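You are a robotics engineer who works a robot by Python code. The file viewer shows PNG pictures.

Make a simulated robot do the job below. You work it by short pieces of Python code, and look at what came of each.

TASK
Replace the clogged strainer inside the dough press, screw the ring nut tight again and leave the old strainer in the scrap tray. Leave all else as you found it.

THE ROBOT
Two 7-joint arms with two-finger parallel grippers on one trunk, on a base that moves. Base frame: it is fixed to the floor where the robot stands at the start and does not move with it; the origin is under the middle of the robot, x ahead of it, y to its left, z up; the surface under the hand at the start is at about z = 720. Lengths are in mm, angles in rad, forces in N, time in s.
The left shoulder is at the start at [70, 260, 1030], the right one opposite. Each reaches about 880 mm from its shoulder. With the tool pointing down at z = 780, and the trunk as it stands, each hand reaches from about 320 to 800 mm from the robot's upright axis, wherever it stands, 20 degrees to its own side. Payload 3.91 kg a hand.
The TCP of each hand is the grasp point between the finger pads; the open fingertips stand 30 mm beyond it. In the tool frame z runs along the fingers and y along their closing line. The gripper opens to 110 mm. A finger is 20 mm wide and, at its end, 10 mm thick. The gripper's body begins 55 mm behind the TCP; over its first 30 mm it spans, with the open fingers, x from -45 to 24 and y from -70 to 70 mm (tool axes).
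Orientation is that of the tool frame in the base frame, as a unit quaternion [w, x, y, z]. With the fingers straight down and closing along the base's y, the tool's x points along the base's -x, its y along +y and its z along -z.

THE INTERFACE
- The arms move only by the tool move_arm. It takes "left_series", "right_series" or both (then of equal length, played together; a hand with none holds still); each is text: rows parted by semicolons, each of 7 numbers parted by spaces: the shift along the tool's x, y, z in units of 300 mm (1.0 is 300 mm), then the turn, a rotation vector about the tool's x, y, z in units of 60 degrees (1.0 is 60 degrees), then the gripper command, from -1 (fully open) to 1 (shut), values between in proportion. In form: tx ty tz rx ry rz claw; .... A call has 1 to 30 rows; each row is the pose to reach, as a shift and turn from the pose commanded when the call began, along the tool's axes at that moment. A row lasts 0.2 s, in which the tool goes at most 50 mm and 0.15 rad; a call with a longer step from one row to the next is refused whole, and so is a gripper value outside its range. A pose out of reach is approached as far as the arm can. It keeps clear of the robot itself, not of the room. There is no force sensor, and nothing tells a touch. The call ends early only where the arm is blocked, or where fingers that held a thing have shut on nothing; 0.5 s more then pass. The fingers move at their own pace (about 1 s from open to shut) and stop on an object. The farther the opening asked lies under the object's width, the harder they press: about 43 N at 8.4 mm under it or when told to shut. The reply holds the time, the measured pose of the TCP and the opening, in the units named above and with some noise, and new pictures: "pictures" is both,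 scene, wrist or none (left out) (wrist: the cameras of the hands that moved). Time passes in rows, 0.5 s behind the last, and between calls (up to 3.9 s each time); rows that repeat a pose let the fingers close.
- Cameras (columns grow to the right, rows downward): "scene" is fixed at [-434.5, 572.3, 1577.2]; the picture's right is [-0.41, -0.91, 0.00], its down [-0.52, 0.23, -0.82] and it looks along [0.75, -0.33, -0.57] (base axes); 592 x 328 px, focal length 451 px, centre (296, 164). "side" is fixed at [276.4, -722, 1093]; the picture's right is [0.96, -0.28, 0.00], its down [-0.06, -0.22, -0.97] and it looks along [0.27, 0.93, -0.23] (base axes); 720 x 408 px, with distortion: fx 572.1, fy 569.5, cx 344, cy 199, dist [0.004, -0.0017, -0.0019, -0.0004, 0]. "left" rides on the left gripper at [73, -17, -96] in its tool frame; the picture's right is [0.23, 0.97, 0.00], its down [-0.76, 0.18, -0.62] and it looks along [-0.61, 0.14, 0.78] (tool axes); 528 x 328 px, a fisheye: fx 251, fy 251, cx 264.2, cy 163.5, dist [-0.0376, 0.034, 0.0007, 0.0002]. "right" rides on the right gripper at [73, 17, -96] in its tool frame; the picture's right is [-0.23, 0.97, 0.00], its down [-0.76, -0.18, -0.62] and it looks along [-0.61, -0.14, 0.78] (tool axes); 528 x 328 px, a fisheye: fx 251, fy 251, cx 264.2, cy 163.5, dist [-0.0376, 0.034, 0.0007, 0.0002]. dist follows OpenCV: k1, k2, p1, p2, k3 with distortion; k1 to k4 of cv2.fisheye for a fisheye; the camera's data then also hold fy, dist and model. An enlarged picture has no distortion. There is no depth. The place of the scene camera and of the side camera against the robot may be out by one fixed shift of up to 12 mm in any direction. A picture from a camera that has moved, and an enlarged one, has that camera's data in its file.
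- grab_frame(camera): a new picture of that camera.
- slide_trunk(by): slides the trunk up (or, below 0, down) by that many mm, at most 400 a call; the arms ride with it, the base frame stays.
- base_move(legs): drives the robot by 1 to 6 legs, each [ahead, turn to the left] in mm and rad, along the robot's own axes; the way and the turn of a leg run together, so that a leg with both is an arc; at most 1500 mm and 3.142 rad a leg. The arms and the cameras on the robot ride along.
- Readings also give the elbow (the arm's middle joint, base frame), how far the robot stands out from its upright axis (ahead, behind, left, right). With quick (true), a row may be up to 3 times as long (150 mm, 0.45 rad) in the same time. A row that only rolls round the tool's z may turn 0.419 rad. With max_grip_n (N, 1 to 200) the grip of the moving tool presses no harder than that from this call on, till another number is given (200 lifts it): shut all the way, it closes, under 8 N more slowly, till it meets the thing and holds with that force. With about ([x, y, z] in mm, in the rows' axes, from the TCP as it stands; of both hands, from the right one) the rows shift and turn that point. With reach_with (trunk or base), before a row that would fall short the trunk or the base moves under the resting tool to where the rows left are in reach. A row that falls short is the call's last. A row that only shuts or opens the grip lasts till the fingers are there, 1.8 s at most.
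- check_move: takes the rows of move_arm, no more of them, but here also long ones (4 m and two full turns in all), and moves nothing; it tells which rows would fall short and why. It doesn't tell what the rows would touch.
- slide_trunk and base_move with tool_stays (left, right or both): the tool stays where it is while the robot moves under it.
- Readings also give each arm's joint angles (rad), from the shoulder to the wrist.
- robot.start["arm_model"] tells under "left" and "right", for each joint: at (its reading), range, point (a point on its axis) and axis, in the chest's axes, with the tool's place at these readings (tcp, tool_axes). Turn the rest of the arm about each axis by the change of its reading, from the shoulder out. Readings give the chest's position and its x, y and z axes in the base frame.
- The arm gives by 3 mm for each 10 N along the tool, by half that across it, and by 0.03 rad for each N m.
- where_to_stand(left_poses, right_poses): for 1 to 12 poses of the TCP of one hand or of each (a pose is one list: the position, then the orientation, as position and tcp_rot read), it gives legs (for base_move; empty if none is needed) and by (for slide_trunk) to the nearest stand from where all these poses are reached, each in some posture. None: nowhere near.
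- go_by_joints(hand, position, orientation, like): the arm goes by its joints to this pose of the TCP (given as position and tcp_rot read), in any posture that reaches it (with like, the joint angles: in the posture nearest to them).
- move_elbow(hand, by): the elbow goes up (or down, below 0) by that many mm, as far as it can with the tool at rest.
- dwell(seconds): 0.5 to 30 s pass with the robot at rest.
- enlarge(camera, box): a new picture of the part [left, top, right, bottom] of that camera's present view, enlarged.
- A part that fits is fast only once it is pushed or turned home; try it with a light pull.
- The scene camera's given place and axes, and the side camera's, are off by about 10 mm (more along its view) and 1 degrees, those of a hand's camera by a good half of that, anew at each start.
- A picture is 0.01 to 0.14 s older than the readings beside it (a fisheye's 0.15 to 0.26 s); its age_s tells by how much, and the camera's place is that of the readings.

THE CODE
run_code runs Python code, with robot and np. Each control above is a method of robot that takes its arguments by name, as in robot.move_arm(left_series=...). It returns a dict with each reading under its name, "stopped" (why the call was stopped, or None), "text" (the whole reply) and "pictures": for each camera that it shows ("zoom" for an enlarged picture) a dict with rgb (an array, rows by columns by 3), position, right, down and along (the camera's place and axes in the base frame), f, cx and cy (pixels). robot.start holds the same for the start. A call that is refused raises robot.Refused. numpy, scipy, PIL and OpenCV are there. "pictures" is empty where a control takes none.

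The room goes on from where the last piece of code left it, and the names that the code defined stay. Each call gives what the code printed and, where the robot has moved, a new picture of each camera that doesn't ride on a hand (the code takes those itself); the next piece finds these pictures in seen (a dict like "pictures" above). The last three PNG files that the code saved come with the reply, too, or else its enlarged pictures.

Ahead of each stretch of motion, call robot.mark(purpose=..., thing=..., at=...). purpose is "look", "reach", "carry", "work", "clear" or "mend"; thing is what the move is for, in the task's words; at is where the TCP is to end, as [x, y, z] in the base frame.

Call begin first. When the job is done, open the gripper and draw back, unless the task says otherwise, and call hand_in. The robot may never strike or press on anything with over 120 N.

Request:
begin()

```text
The code runs in /workdir/runs/start0.
time: 0.0
left_position: [366.6, 124.4, 1020.3]
left_tcp_rot: [0.001, -0.001, 1.0, 0.0]
left_opening: 109.9
left_joint angles: [2.271, 0.379, -1.477, 2.171, -1.459, 0.733, -2.845]
left_elbow: [346.7, 372.7, 1265.4]
right_position: [552.1, -259.0, 987.4]
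right_tcp_rot: [0.0, 0.0, 1.0, 0.0]
right_opening: 110.0
right_joint angles: [2.262, 0.447, -2.054, 1.531, -1.459, 0.618, 2.536]
right_elbow: [351.6, -398.8, 1245.3]
trunk travel left (down, up): [-540.0, 400.0]
robot x, y, heading: [0.7, -0.9, -0.005]
stands out: [606.0, 284.0, 435.0, 480.0]
chest position: [-0.1, 0.2, 1029.4]
chest axes: [[1.0, 0.0, -0.0002], [0.0, 1.0, 0.0], [0.0002, 0.0, 1.0]]
at 0 s; pictures: scene, side
```

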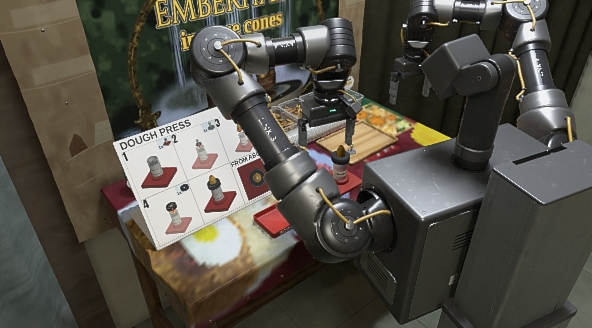

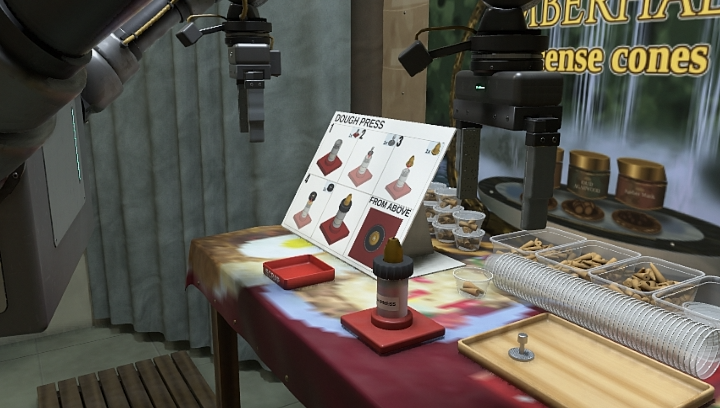

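```python
from PIL import Image
import cv2, json
print({k:v for k,v in robot.start.items() if k not in('pictures','text')})
def save(p,name,s=1):
    im=Image.fromarray(np.asarray(p['rgb']).astype('uint8'))
    if s!=1: im=im.resize((int(im.width*s),int(im.height*s)),Image.LANCZOS)
    im.save(name)
r=robot.enlarge(camera='side',box=[275,100,465,285]); z1=r['pictures']['zoom']; save(z1,'a.png')
print({k:v for k,v in z1.items() if k!='rgb'}, z1['rgb'].shape)
r=robot.enlarge(camera='scene',box=[105,105,285,255]); z2=r['pictures']['zoom']; save(z2,'b.png')
r=robot.enlarge(camera='side',box=[330,225,550,375]); z3=r['pictures']['zoom']; save(z3,'c.png')
```

```text
{'stopped': None, 'time': 0.0, 'left_position': [366.6, 124.4, 1020.3], 'left_tcp_rot': [0.001, -0.001, 1.0, 0.0], 'left_opening': 109.9, 'left_joint angles': [2.271, 0.379, -1.477, 2.171, -1.459, 0.733, -2.845], 'left_elbow': [346.7, 372.7, 1265.4], 'right_position': [552.1, -259.0, 987.4], 'right_tcp_rot': [0.0, 0.0, 1.0, 0.0], 'right_opening': 110.0, 'right_joint angles': [2.262, 0.447, -2.054, 1.531, -1.459, 0.618, 2.536], 'right_elbow': [351.6, -398.8, 1245.3], 'trunk travel left (down, up)': [-540.0, 400.0], 'robot x, y, heading': [0.7, -0.9, -0.005], 'stands out': [606.0, 284.0, 435.0, 480.0], 'chest position': [-0.1, 0.2, 1029.4], 'chest axes': [[1.0, 0.0, -0.0002], [0.0, 1.0, 0.0], [0.0002, 0.0, 1.0]], 'arm_model': {'left': {'at': [2.2712, 0.37961, -1.4762, 2.17119, -1.45997, 0.73269, -2.84524], 'range': [[-1.15192, 2.96706], [-0.40143, 2.56563], [-2.56563, 2.56563], [0.03491, 2.51327], [-1.46608, 1.46608], [-2.00713, 2.00713], [-3.00197, 3.00197]], 'point': [[69.8, 187.8, 0.1], [69.8, 260.2, 0.1], [150.4, 302.3, 68.0], [345.4, 371.7, 236.2], [316.7, 139.4, 237.9], [366.3, 124.3, 180.2], [366.3, 124.3, 125.2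]], 'axis': [[0.0, -1.0, 0.0], [-0.6446, 0.0, 0.7645], [-0.7101, -0.3705, -0.5987], [0.6685, -0.0877, -0.7385], [-0.7109, 0.2167, -0.6691], [0.2913, 0.9566, 0.0003], [-0.0005, -0.0001, 1.0]], 'slides': [False, False, False, False, False, False, False], 'tcp': [366.4, 124.3, -9.8], 'tool_axes': [[-1.0, -0.0007, -0.0005], [-0.0007, 1.0, 0.0001], [0.0005, 0.0001, -1.0]]}, 'right': {'at': [2.26264, 0.44663, -2.05495, 1.52996, -1.45997, 0.61837, 2.53544], 'range': [[-1.15192, 2.96706], [-0.40143, 2.56563], [-2.56563, 2.56563], [0.03491, 2.51327], [-1.46608, 1.46608], [-2.00713, 2.00713], [-3.00197, 3.00197]], 'point': [[69.8, -187.7, 0.1], [69.8, -260.1, 0.1], [148.7, -309.1, 65.4], [350.9, -398.8, 214.3], [515.4, -232.2, 211.2], [552.3, -257.8, 148.0], [552.3, -257.9, 93.0]], 'axis': [[0.0, -1.0, 0.0], [0.6381, 0.0, -0.77], [0.6944, -0.4319, 0.5755], [-0.41, 0.4198, 0.8098], [0.6697, -0.4641, 0.5797], [0.57, 0.8216, -0.0007], [-0.0004, -0.0006, -1.0]], 'slides': [False, False, False, False, False, False, False], 'tcp': [552.2, -258.0, -42.0], 'tool_axes': [[-1.0, 0.0003, 0.0004], [0.0003, 1.0, -0.0006], [-0.0004, -0.0006, -1.0]]}}}
{'position': array([ 276.4, -722. , 1093. ]), 'right': array([ 0.9603, -0.2789,  0.    ]), 'down': array([-0.0648, -0.2232, -0.9726]), 'along': array([ 0.2712,  0.934 , -0.2324]), 'f': 1266.5, 'cx': 302.3, 'cy': 219.8, 'age_s': 0.106} (411, 720, 3)
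at 0 s; pictures: a.png, b.png, c.png
```

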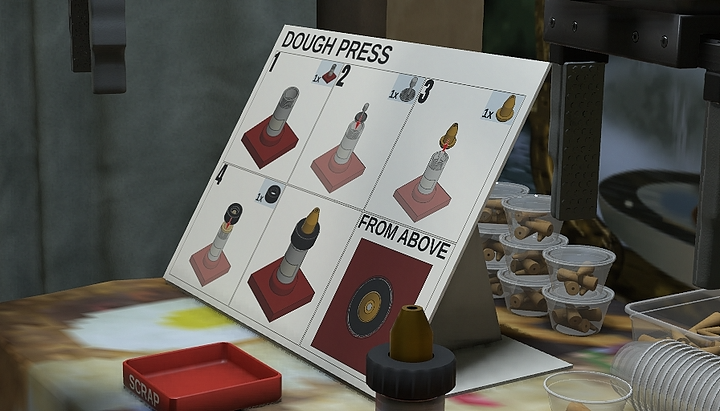

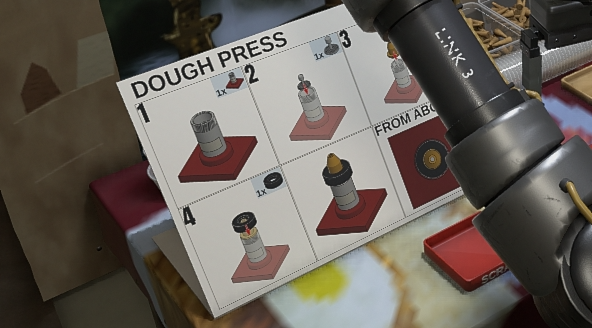

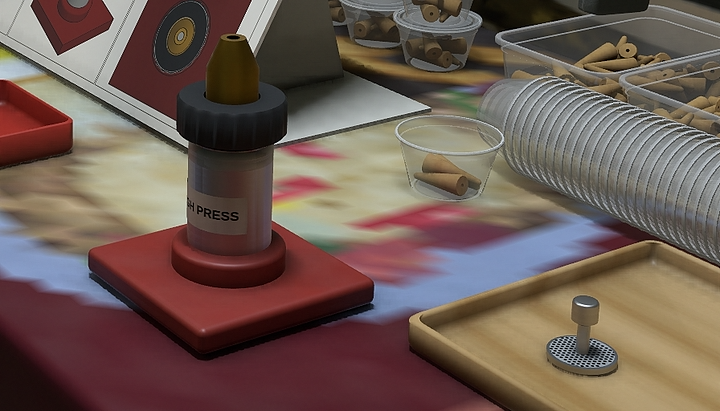

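```python
r=robot.enlarge(camera='side',box=[305,115,445,205]); save(r['pictures']['zoom'],'a.png',1.5)
r=robot.enlarge(camera='scene',box=[135,130,235,190]); save(r['pictures']['zoom'],'b.png',1.5)
r=robot.enlarge(camera='scene',box=[150,165,270,240]); save(r['pictures']['zoom'],'c.png',1.5)
```

```text
at 0 s; pictures: a.png, b.png, c.png
```

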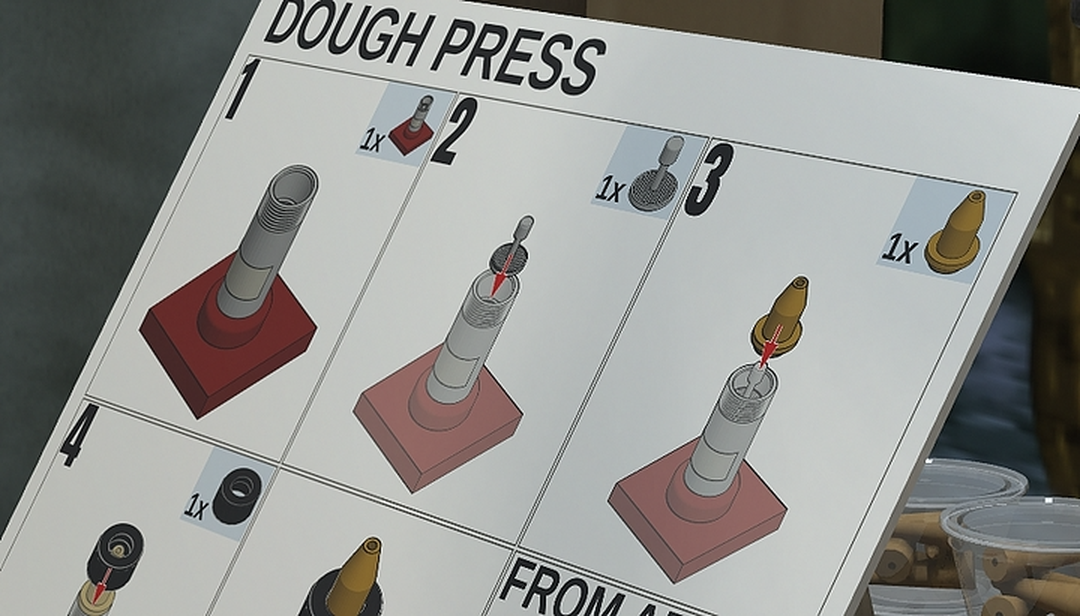

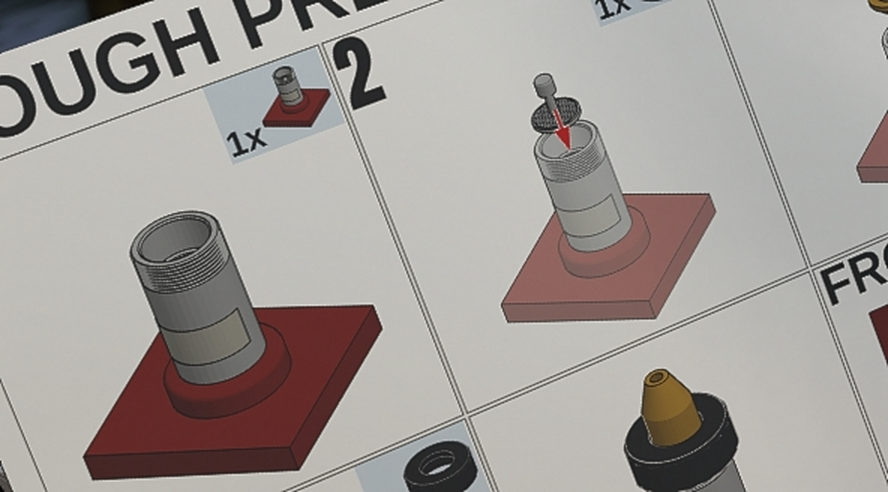

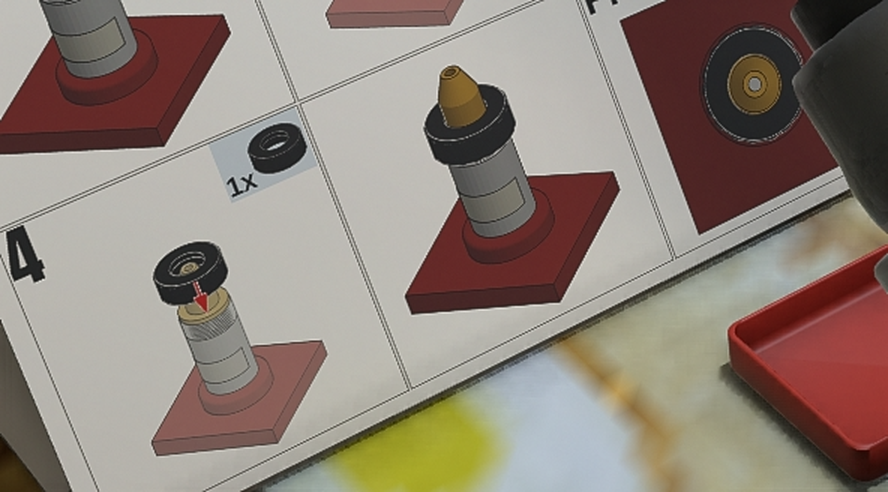

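```python
r=robot.grab_frame(camera='left'); L0=r['pictures']['left']; save(L0,'a.png',2)
print({k:v for k,v in L0.items() if k!='rgb'})
r=robot.grab_frame(camera='right'); R0=r['pictures']['right']; save(R0,'b.png',2)
print({k:v for k,v in R0.items() if k!='rgb'})
print(r['text'])
```

```text
{'position': array([ 293.9,  109.8, 1115.3]), 'right': array([-2.279e-01,  9.737e-01,  6.000e-04]), 'down': array([0.7612, 0.1779, 0.6237]), 'along': array([ 0.6072,  0.1426, -0.7816]), 'f': 251.0, 'cx': 264.2, 'cy': 163.5, 'fy': 251.0, 'dist': array([-0.0376,  0.034 ,  0.0007,  0.0002]), 'model': 'fisheye', 'age_s': 0.236}
{'position': array([ 479.8, -241. , 1083.4]), 'right': array([2.278e-01, 9.737e-01, 7.000e-04]), 'down': array([ 0.7608, -0.1784,  0.624 ]), 'along': array([ 0.6077, -0.1416, -0.7814]), 'f': 251.0, 'cx': 264.2, 'cy': 163.5, 'fy': 251.0, 'dist': array([-0.0376,  0.034 ,  0.0007,  0.0002]), 'model': 'fisheye', 'age_s': 0.183}
taken
at 0 s; pictures: a.png, b.png
```

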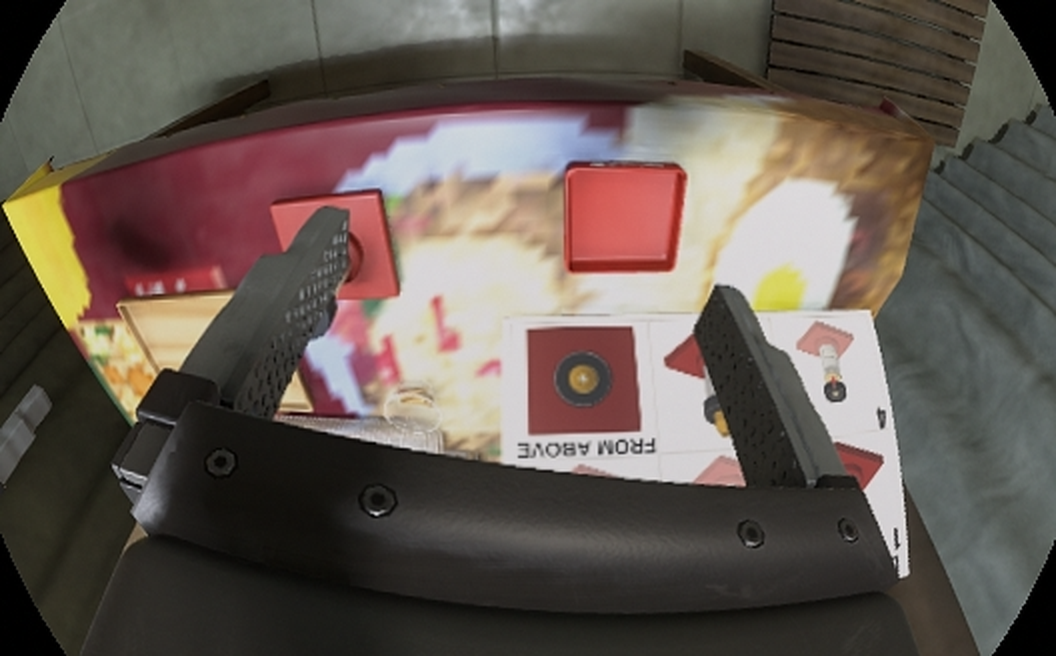

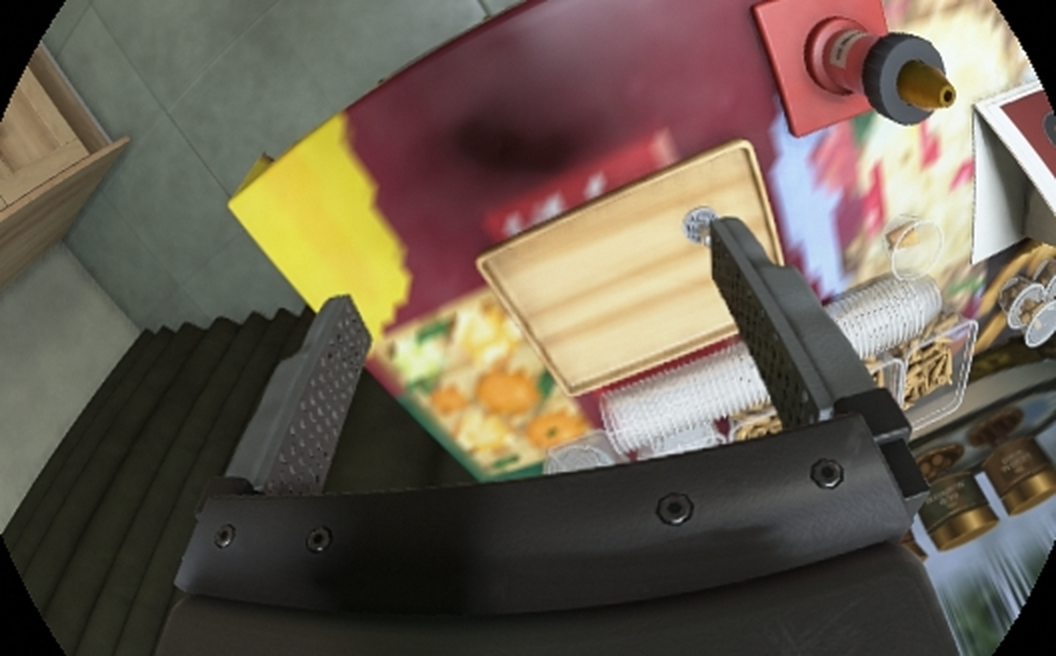

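```python
from scipy.spatial.transform import Rotation as Rot
from scipy.optimize import least_squares
def cam_R(p):
    M=np.array([p['right'],p['down'],p['along']],float).T
    u,s,vt=np.linalg.svd(M); return u@vt
def ray(p,u,v):
    fx=p['f']; fy=p.get('fy',fx)
    x=(u-p['cx'])/fx; y=(v-p['cy'])/fy
    if p.get('model')=='fisheye':
        k=p['dist']; td=np.hypot(x,y); t=td
        for _ in range(20):
            t=td/(1+k[0]*t**2+k[1]*t**4+k[2]*t**6+k[3]*t**8)
        d=np.array([np.sin(t)*x/max(td,1e-9),np.sin(t)*y/max(td,1e-9),np.cos(t)])
    elif p.get('dist') is not None:
        K=np.array([[fx,0,p['cx']],[0,fy,p['cy']],[0,0,1]])
        q=cv2.undistortPoints(np.array([[[u,v]]],float),K,np.array(p['dist'],float))[0,0]; d=np.array([q[0],q[1],1])
    else: d=np.array([x,y,1.])
    d=cam_R(p)@d
    return np.array(p['position'],float),d/np.linalg.norm(d)
def proj(p,P):
    P=np.atleast_2d(np.array(P,float)); c=(P-p['position'])@cam_R(p)
    fx=p['f']; fy=p.get('fy',fx)
    if p.get('model')=='fisheye':
        k=p['dist']; r=np.hypot(c[:,0],c[:,1]); t=np.arctan2(r,c[:,2]); td=t*(1+k[0]*t**2+k[1]*t**4+k[2]*t**6+k[3]*t**8)
        x=c[:,0]/np.maximum(r,1e-9)*td; y=c[:,1]/np.maximum(r,1e-9)*td
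    else:
        x=c[:,0]/c[:,2]; y=c[:,1]/c[:,2]
        if p.get('dist') is not None:
            k1,k2,p1,p2,k3=p['dist']; r2=x*x+y*y; g=1+k1*r2+k2*r2**2+k3*r2**3
            x,y=x*g+2*p1*x*y+p2*(r2+2*x*x), y*g+p1*(r2+2*y*y)+2*p2*x*y
    return np.c_[x*fx+p['cx'],y*fy+p['cy']]
def onz(p,u,v,z):
    o,d=ray(p,u,v); return o+d*(z-o[2])/d[2]
def tri(*rs):
    A=np.zeros((3,3)); b=np.zeros(3)
    for o,d in rs:
        M=np.eye(3)-np.outer(d,d); A+=M; b+=M@o
    P=np.linalg.solve(A,b)
    return P,[round(float(np.linalg.norm(np.cross(P-o,d))),1) for o,d in rs]
def zoom(cam,box,name=None,s=1):
    p=robot.enlarge(camera=cam,box=[int(b) for b in box])['pictures']['zoom']
    if name: save(p,name,s)
    return p
np.set_printoptions(precision=2,suppress=True,linewidth=150)
S_press=zoom('side',[280,228,510,358],'a.png',2)
R_press=zoom('right',[365,0,495,80],'b.png',2)
S_str=zoom('side',[470,315,590,383],'c.png',2)
for p in (S_press,R_press,S_str): print({k:v for k,v in p.items() if k!='rgb'},p['rgb'].shape)
```

```text
{'position': array([ 276.4, -722. , 1093. ]), 'right': array([ 0.96, -0.28,  0.  ]), 'down': array([-0.06, -0.22, -0.97]), 'along': array([ 0.27,  0.93, -0.23]), 'f': 1789.6, 'cx': 200.2, 'cy': -90.3, 'age_s': 0.106} (411, 720, 3)
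{'position': array([ 479.8, -241. , 1083.4]), 'right': array([0.23, 0.97, 0.  ]), 'down': array([ 0.76, -0.18,  0.62]), 'along': array([ 0.61, -0.14, -0.78]), 'f': 428.9, 'cx': -191.6, 'cy': 598.0, 'age_s': 0.183} (528, 528, 3)
{'position': array([ 276.4, -722. , 1093. ]), 'right': array([ 0.96, -0.28,  0.  ]), 'down': array([-0.06, -0.22, -0.97]), 'along': array([ 0.27,  0.93, -0.23]), 'f': 3431.6, 'cx': -756.7, 'cy': -700.1, 'age_s': 0.106} (411, 720, 3)
at 0 s; pictures: a.png, b.png, c.png
```

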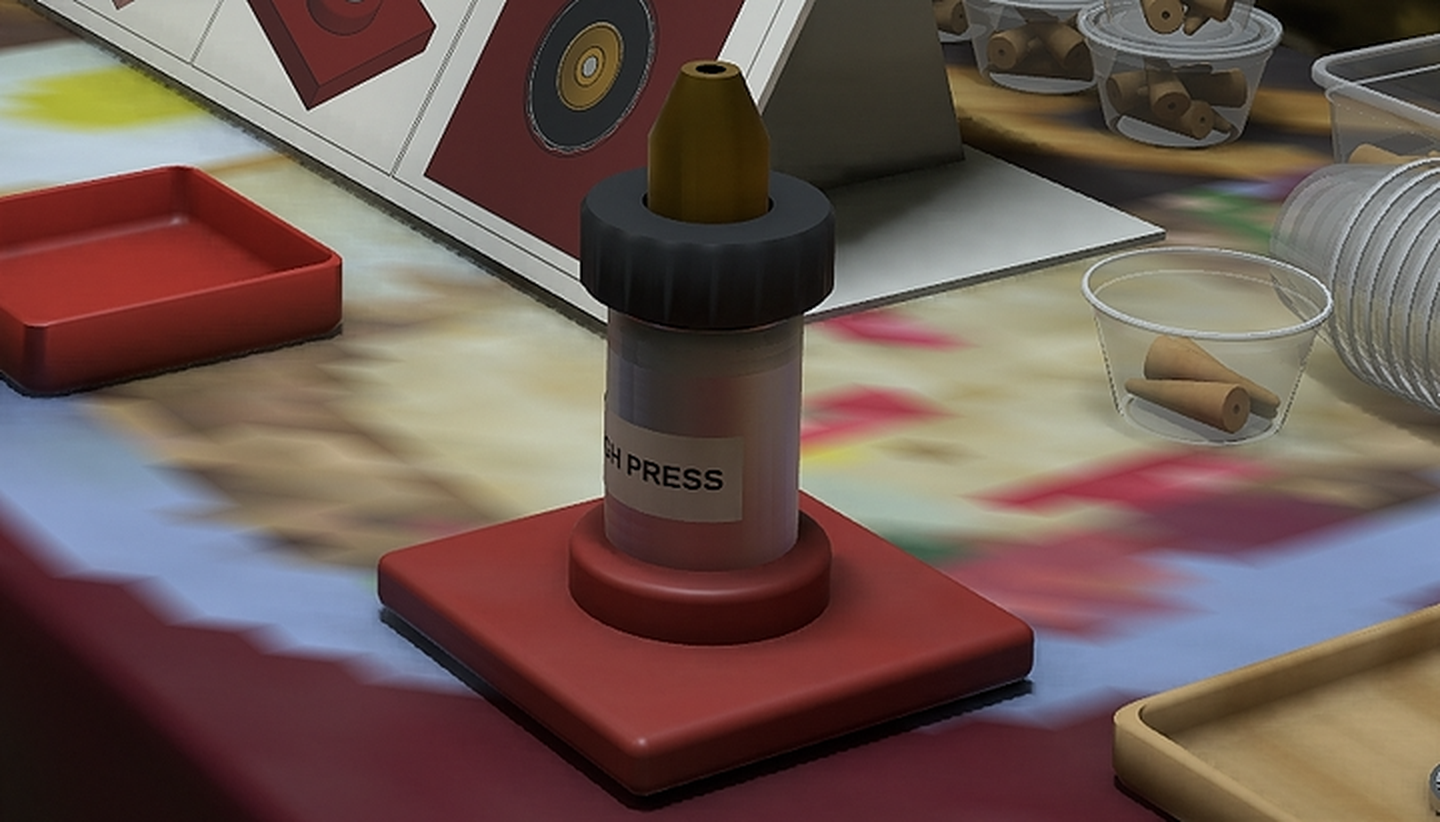

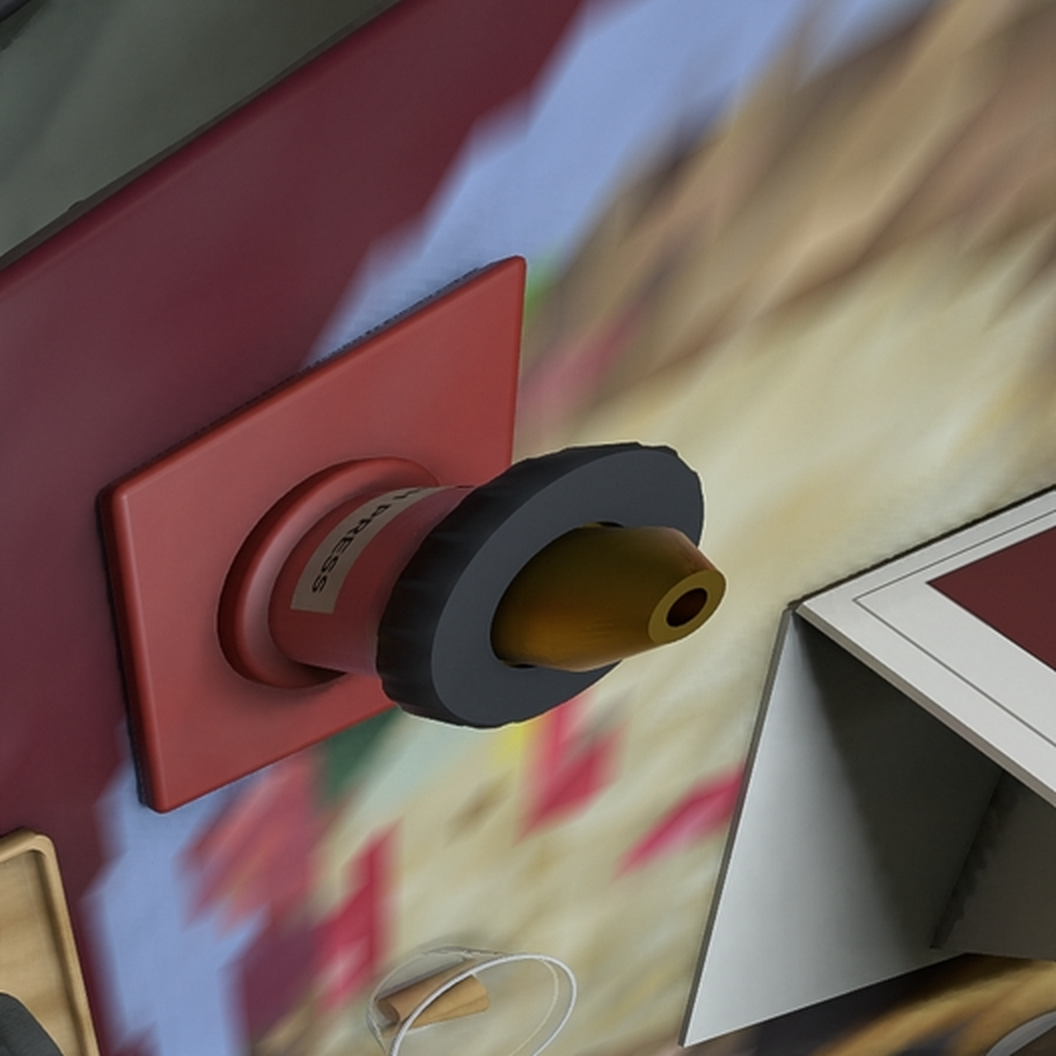

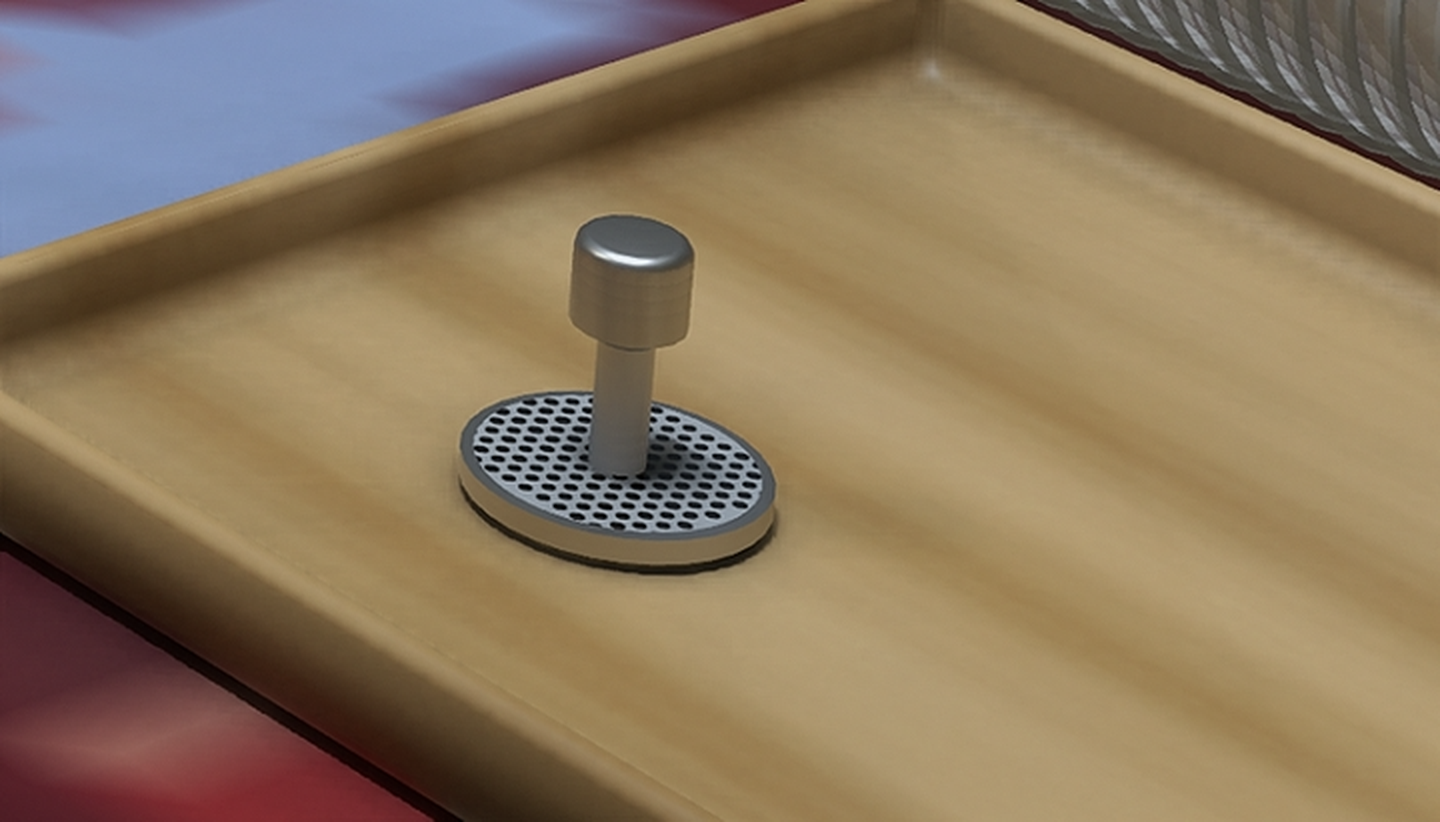

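```python
C_press=zoom('scene',[295,135,405,197],'a.png',2)
L_press=zoom('left',[120,70,360,190],'b.png',2)
R_str=zoom('right',[230,55,410,205],'c.png',2)
for p in (C_press,L_press,R_str): print({k:v for k,v in p.items() if k!='rgb'},p['rgb'].shape)
def h(u): return (u+0.5)/2-0.5
def ray2(p,u,v): return ray(p,h(u),h(v))
print('tip',tri(ray2(S_press,711,69),ray2(R_press,686,607)))
print('c near',tri(ray2(S_press,640,748),ray2(R_press,112,492)))
print('c left',tri(ray2(S_press,380,560),ray2(R_press,526,257)))
print('c right',tri(ray2(S_press,1033,628),ray2(R_press,160,812)))
```

```text
{'position': array([-434.5,  572.3, 1577.2]), 'right': array([-0.41, -0.91,  0.  ]), 'down': array([-0.52,  0.23, -0.82]), 'along': array([ 0.75, -0.33, -0.57]), 'f': 2383.7, 'cx': 10.3, 'cy': 153.4, 'age_s': 0.106} (328, 592, 3)
{'position': array([ 293.9,  109.8, 1115.3]), 'right': array([-0.23,  0.97,  0.  ]), 'down': array([0.76, 0.18, 0.62]), 'along': array([ 0.61,  0.14, -0.78]), 'f': 470.7, 'cx': 326.9, 'cy': 341.5, 'age_s': 0.236} (528, 528, 3)
{'position': array([ 479.8, -241. , 1083.4]), 'right': array([0.23, 0.97, 0.  ]), 'down': array([ 0.76, -0.18,  0.62]), 'along': array([ 0.61, -0.14, -0.78]), 'f': 608.6, 'cx': 89.6, 'cy': 368.8, 'age_s': 0.183} (528, 528, 3)
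tip (array([550.05, -18.52, 857.31]), [1.5, 1.5])
c near (array([511.05, -88.81, 735.34]), [0.6, 0.6])
c left (array([484.81,  17.87, 733.05]), [1.4, 1.4])
c right (array([615.46, -58.05, 733.32]), [0.1, 0.1])
at 0 s; pictures: a.png, b.png, c.png
```

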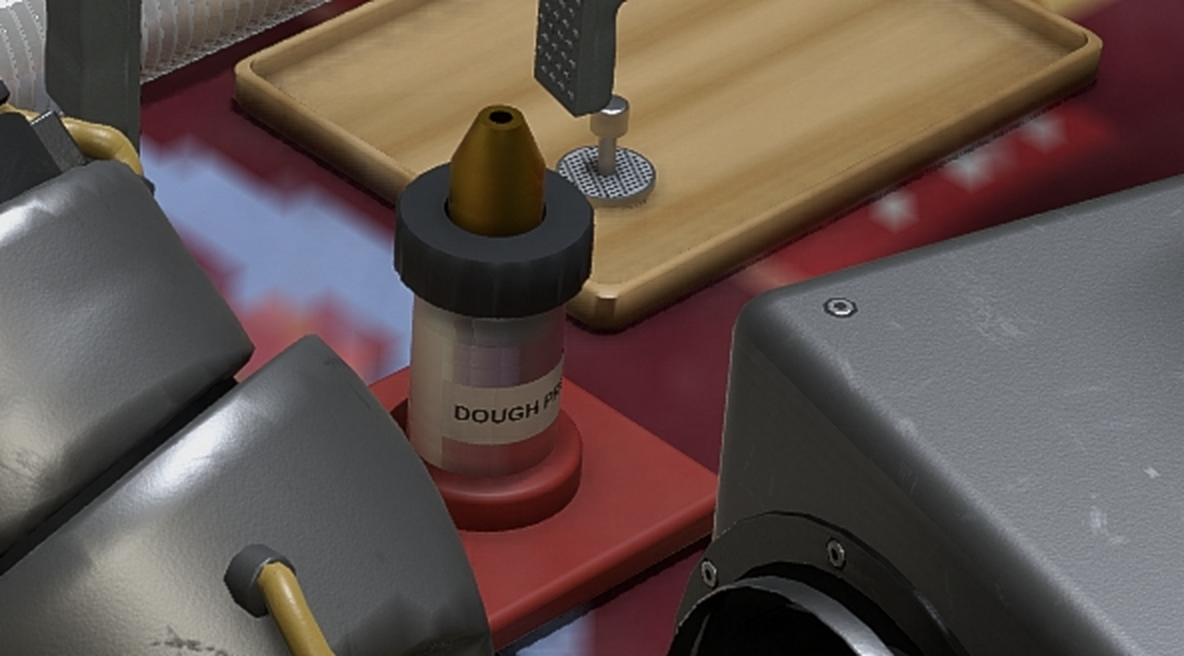

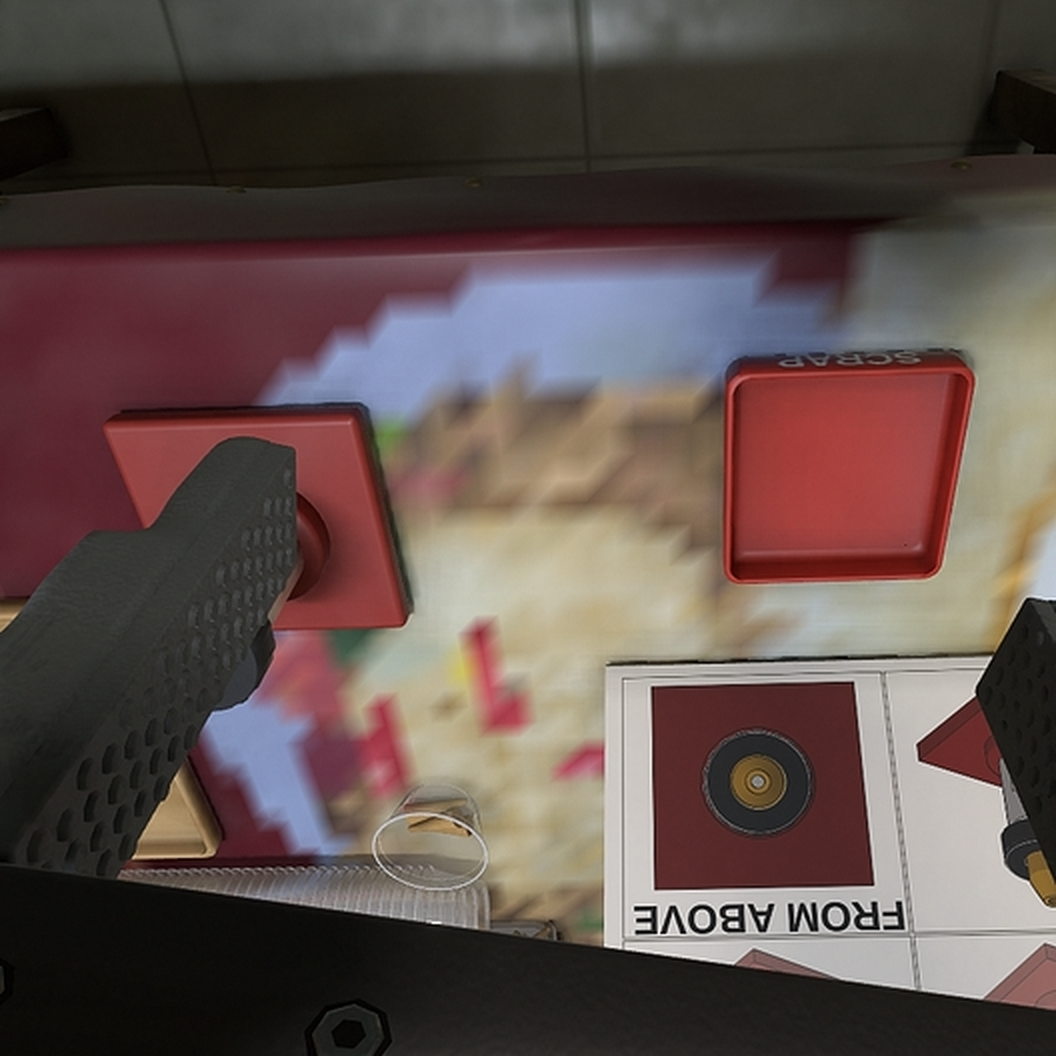

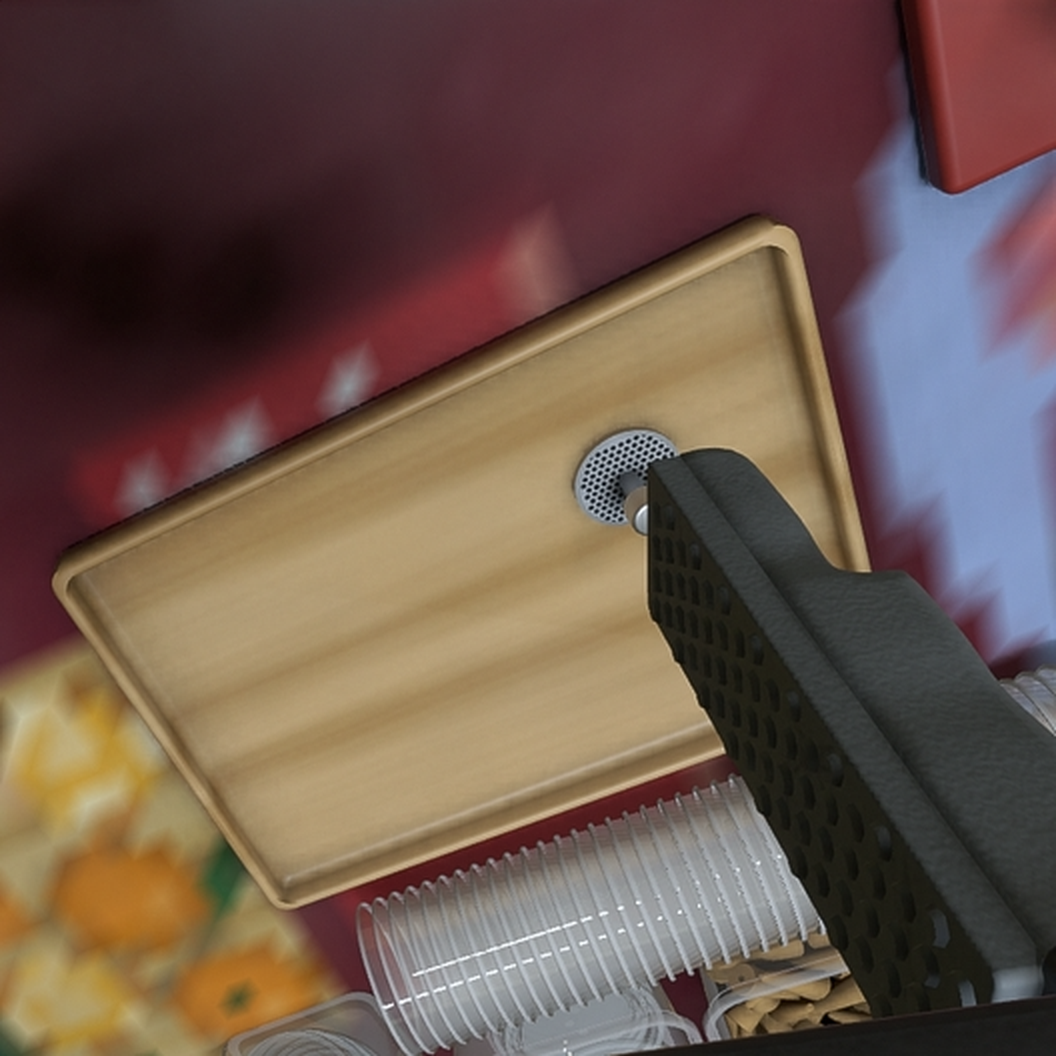

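```python
S_rf=zoom('side',[420,130,610,238],'a.png',2)
S_lf=zoom('side',[190,75,320,149],'b.png',2)
C_f=zoom('scene',[280,65,450,160],'c.png',2)
def Rq(q): return Rot.from_quat([q[1],q[2],q[3],q[0]])
st=robot.start
for hand,ps in (('right',(S_rf,C_f,R_str)),('left',(S_lf,C_f,L_press))):
    P=np.array(st[hand+'_position']); R=Rq(st[hand+'_tcp_rot'])
    pts=np.array([[x,y,30] for y in(-55,55) for x in(-10,10)])
    for p in ps: print(hand,(proj(p,P+R.apply(pts))*2+0.5).round(0).tolist())
```

```text
right [[845.0, 722.0], [689.0, 736.0], [375.0, 508.0], [242.0, 518.0]]
right [[1019.0, 211.0], [1047.0, 229.0], [813.0, 256.0], [840.0, 275.0]]
right [[-222.0, 715.0], [-293.0, 587.0], [644.0, 546.0], [645.0, 387.0]]
left [[708.0, 710.0], [546.0, 716.0], [604.0, 613.0], [460.0, 618.0]]
left [[481.0, 530.0], [509.0, 558.0], [203.0, 599.0], [228.0, 628.0]]
left [[269.0, 538.0], [265.0, 414.0], [946.0, 668.0], [999.0, 568.0]]
at 0 s; pictures: a.png, b.png, c.png
```

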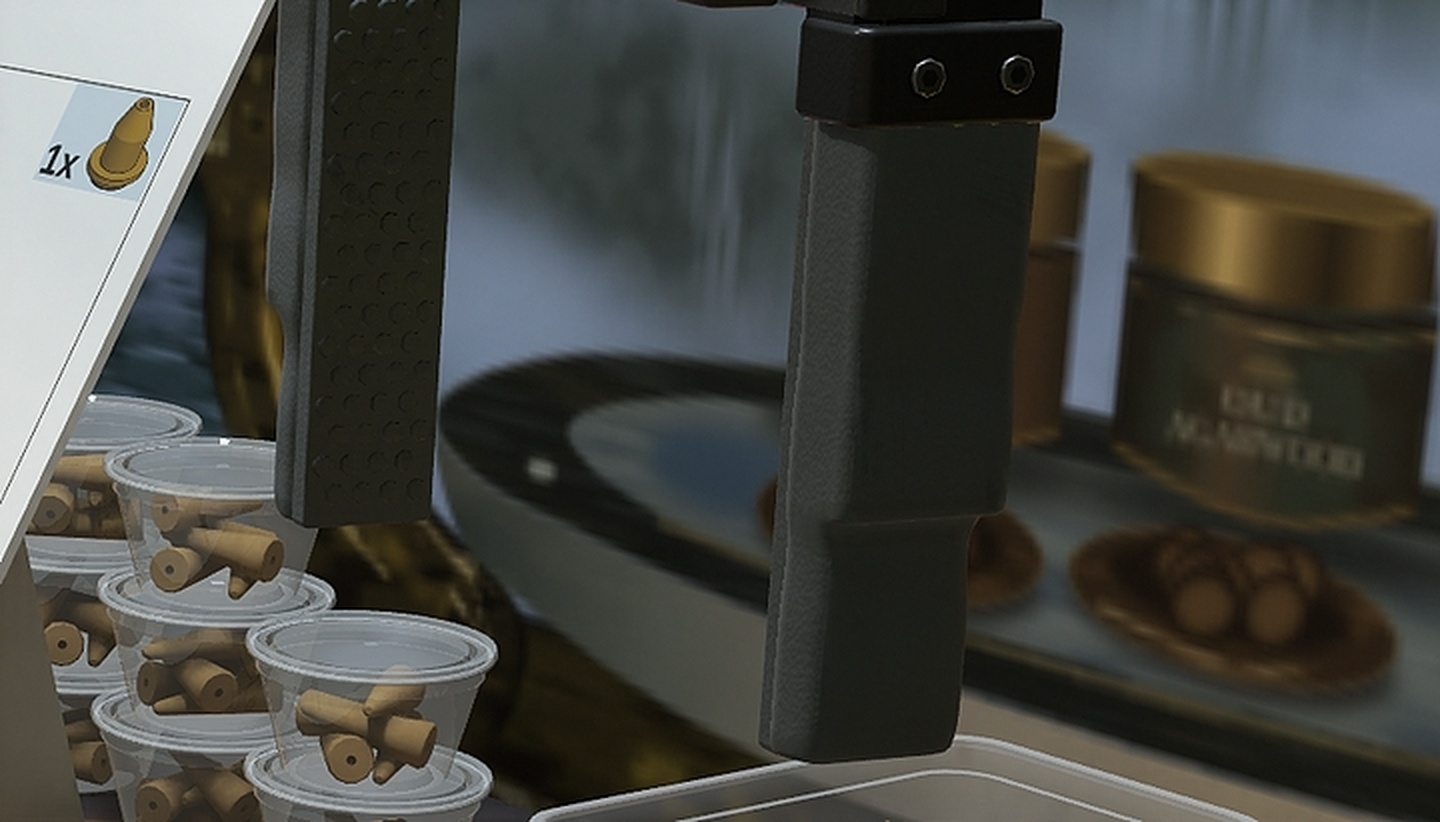

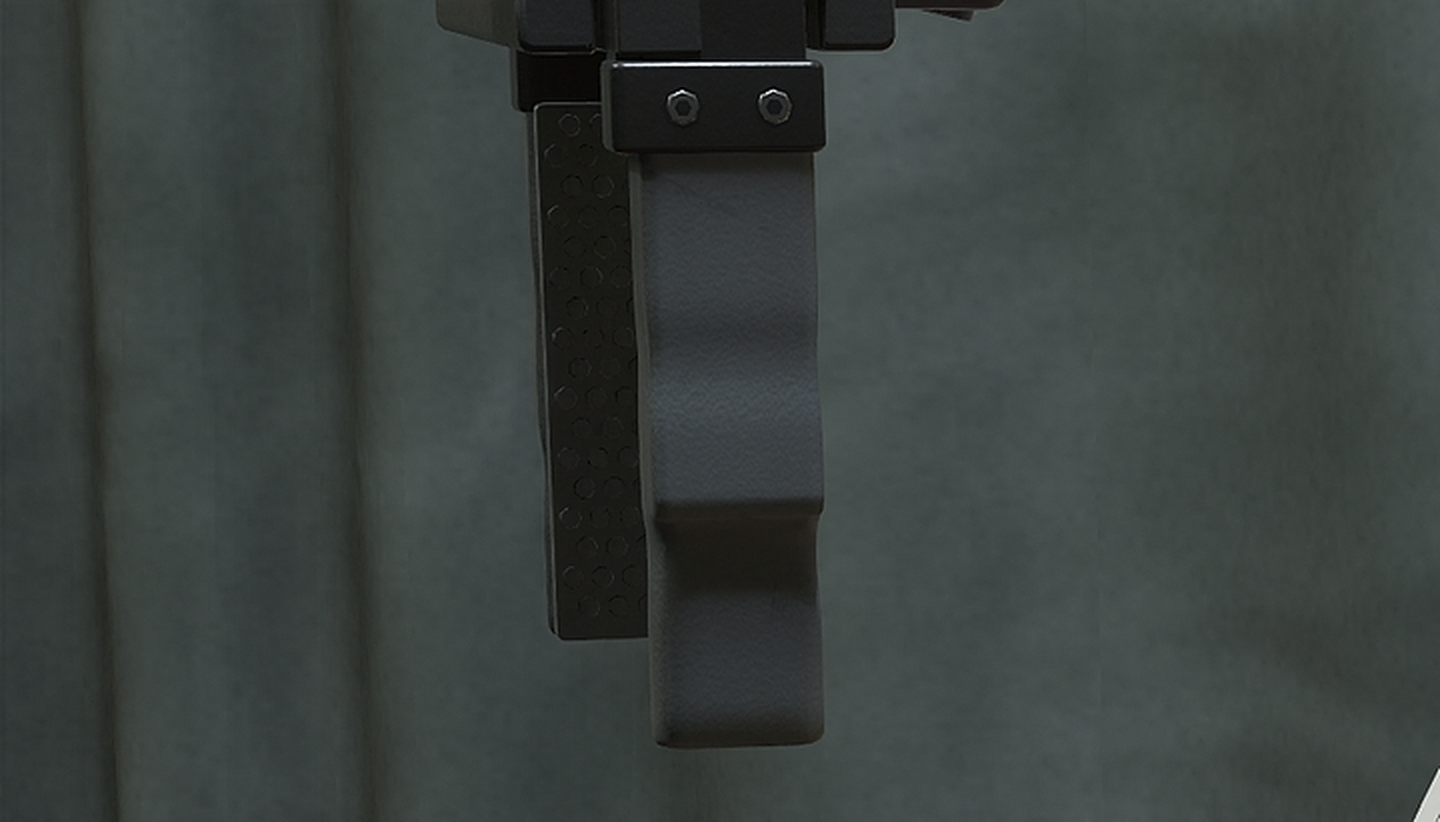

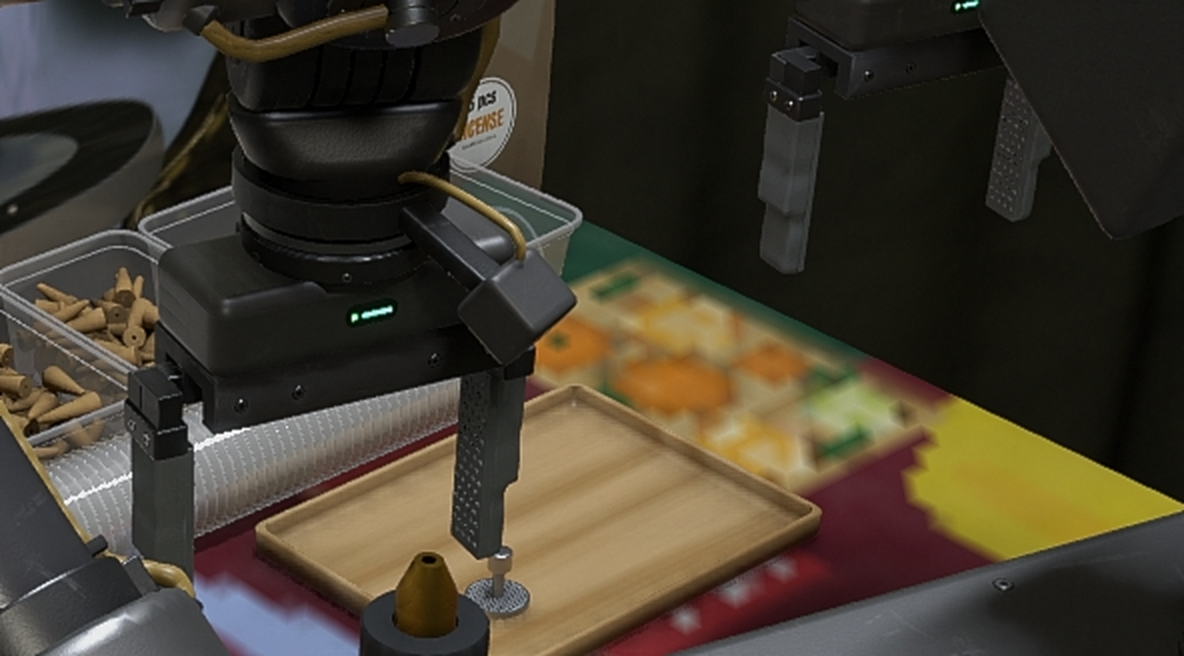

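```python
CAMS=['side','scene','left','right']
corr={c:np.zeros(6) for c in CAMS}
def cc(p,cam,c=None):
    c=corr[cam] if c is None else c
    M=cam_R(p); q=dict(p); q['position']=np.array(p['position'],float)+M@c[:3]
    M2=M@Rot.from_rotvec(c[3:]).as_matrix(); q['right'],q['down'],q['along']=M2.T
    return q
poseR0=(np.array(st['right_position']),Rq(st['right_tcp_rot'])); poseL0=(np.array(st['left_position']),Rq(st['left_tcp_rot']))
poseR0=(np.array([552.2,-258.2,987.4]),poseR0[1]); poseL0=(np.array([366.4,124.5,1019.8]),Rq([0,0,1,0]))
# known obs: cam, pic, pose, (sx, y), uv(2x), sigma px(2x)
KN=[('side',S_rf,poseR0,(-1,55),(430,519),4),('side',S_rf,poseR0,(1,55),(305,528),4),('side',S_rf,poseR0,(1,-55),(760,743),5),
('scene',C_f,poseR0,(-1,-55),(986,205),2),('scene',C_f,poseR0,(1,-55),(1012,222),2),
('right',R_str,poseR0,(-1,55),(648,610),4),('right',R_str,poseR0,(1,55),(649,462),4),
('right',R0,poseR0,(1,-55),(349,295),3),('right',R0,poseR0,(-1,-55),(371,343),3),
('side',S_lf,poseL0,(1,55),(560,640),5),('side',S_lf,poseL0,(1,-55),(653,738),8),
('scene',C_f,poseL0,(-1,-55),(451,533),2),('scene',C_f,poseL0,(1,-55),(476,559),2),
('left',L_press,poseL0,(1,-55),(294,448),8),('left',L_press,poseL0,(-1,-55),(298,565),8),('left',L_press,poseL0,(-1,55),(976,692),8),('left',L_press,poseL0,(1,55),(1027,599),8)]
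UN={'tip':[('side',S_press,(711,69),1.5),('right',R_press,(686,607),1.5),('scene',C_press,(501,116),1.5)],
'pn':[('side',S_press,(640,748),4),('right',R_press,(112,492),4),('left',L_press,(106,424),3)],
'pl':[('side',S_press,(380,560),4),('right',R_press,(526,257),4),('left',L_press,(355,420),3)],
'pr':[('side',S_press,(1033,628),4),('right',R_press,(160,812),4)],
'knob':[('side',S_str,(634,238),3),('scene',C_press,(609,104),3)],
'disc':[('side',S_str,(618,465),3),('scene',C_press,(607,171),2),('right',R_str,(628,477),3)],
'bd1':[('left',L_press,(607,663),3),('right',R_press,(797,607),3)],
'bd2':[('side',S_press,(1164,232),3),('right',R_press,(683,1045),3)],
'cup':[('side',S_press,(1208,292),3),('left',L_press,(430,851),3)],
'tr1':[('scene',C_press,(606,297),4),('right',R_str,(787,232),5),('side',S_press,(1123,710),6)],
'tr2':[('scene',C_press,(1097,38),4),('right',R_str,(58,576),5)],
'tr3':[('scene',C_f,(575,385),3),('right',R_str,(285,906),5)],
}
def bundle(verbose=True):
    names=list(UN)
    X0=[tri(*[ray2(cc(p,c),*uv) for c,p,uv,s in UN[n]])[0] for n in names]
    x0=np.r_[np.concatenate([corr[c] for c in CAMS]),9.5,np.ravel(X0)]
    def res(x):
        cs={c:x[6*i:6*i+6] for i,c in enumerate(CAMS)}; hw=x[24]; X=x[25:].reshape(-1,3); out=[]
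        for c,p,(P,R),(sx,y),uv,s in KN:
            out+=list((proj(cc(p,c,cs[c]),P+R.apply([sx*hw,y,30]))[0]*2+.5-uv)/s)
        for n,Xn in zip(names,X):
            for c,p,uv,s in UN[n]: out+=list((proj(cc(p,c,cs[c]),Xn)[0]*2+.5-uv)/s)
        for c in CAMS:
            sg=[9,9,13,.015,.015,.015] if c in('side','scene') else [4,4,5,.008,.008,.008]
            out+=list(cs[c]/sg)
        out.append((hw-9.5)/.5)
        return np.array(out)
    s=least_squares(res,x0,x_scale='jac')
    for i,c in enumerate(CAMS): corr[c]=s.x[6*i:6*i+6]
    cov=np.linalg.inv(s.jac.T@s.jac); sd=np.sqrt(np.diag(cov))
    X=dict(zip(names,s.x[25:].reshape(-1,3)))
    if verbose:
        print('cost',s.cost,'hw',s.x[24]); print(s.fun.round(1))
        for c in CAMS: print(c,corr[c][:3],np.degrees(corr[c][3:]))
        for i,n in enumerate(names): print(n,X[n],sd[25+3*i:28+3*i])
    return X
X=bundle()
```

```text
cost 11.18010498799673 hw 9.491052428418332
[ 0.4 -0.1  0.6 -0.2 -0.8 -0.1 -0.1 -0.   0.2  0.  -0.1 -0.5 -0.3  0.4  0.   0.   0.6 -0.7 -0.3 -0.2 -0.3  0.  -0.5 -0.   0.3 -0.1  0.4  0.1  0.
 -0.3 -0.4 -0.2 -0.2 -0.2  0.3  0.5  0.5  0.2  0.4  0.1 -0.1  0.6  1.   0.2 -0.6  0.1  0.1 -0.6 -0.3  0.2  0.4 -0.8 -0.1  0.  -0.   0.1  0.  -0.
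  0.   0.  -0.1 -0.3 -0.3  0.4 -1.   0.3  0.2  1.1 -0.4 -0.7  0.2 -0.   0.  -0.2  0.  -0.   0.  -0.1 -0.5 -0.9 -0.2 -0.2 -0.5  0.6  0.   0.   0.
  0.  -0.1 -0.1 -0.1 -0.1 -0.8 -0.1 -0.6  0.1 -0.3 -0.1  0.7 -0.3 -0.1 -0.1  0.2  0.7 -0.8 -1.2 -0.  -0.2 -0.9  0.2 -0.  -1.5 -0.3  1.4 -0.1  0.1
 -0. ]
side [-7.13 -0.45 -7.86] [ 0.08 -0.29 -0.09]
scene [ 6.71 -3.14 -1.37] [-0.1   0.2   0.56]
left [-3.04 -4.89 -0.17] [-0.08 -0.42  0.08]
right [-0.06 -6.12 -1.42] [ 0.62 -0.03  0.05]
tip [539.56 -21.18 859.86] [0.68 0.94 0.85]
pn [501.87 -85.99 734.34] [1.19 1.52 1.74]
pl [474.74  17.86 734.61] [1.21 1.6  1.71]
pr [604.21 -59.19 735.7 ] [1.89 2.51 2.48]
knob [ 673.28 -141.55  755.01] [1.56 1.4  1.79]
disc [ 672.94 -142.32  728.86] [1.56 1.27 1.92]
bd1 [586.84 146.98 726.26] [1.88 2.53 2.81]
bd2 [774.08 201.98 721.16] [4.64 6.83 4.57]
cup [716.48  71.19 755.71] [2.5  2.63 2.39]
tr1 [ 604.33 -101.02  735.64] [1.5  1.4  1.94]
tr2 [ 659.73 -323.22  740.46] [3.2  2.31 3.67]
tr3 [ 826.14 -279.2   738.99] [5.63 2.72 4.7 ]
at 0 s; pictures: none, as the robot has not moved
```

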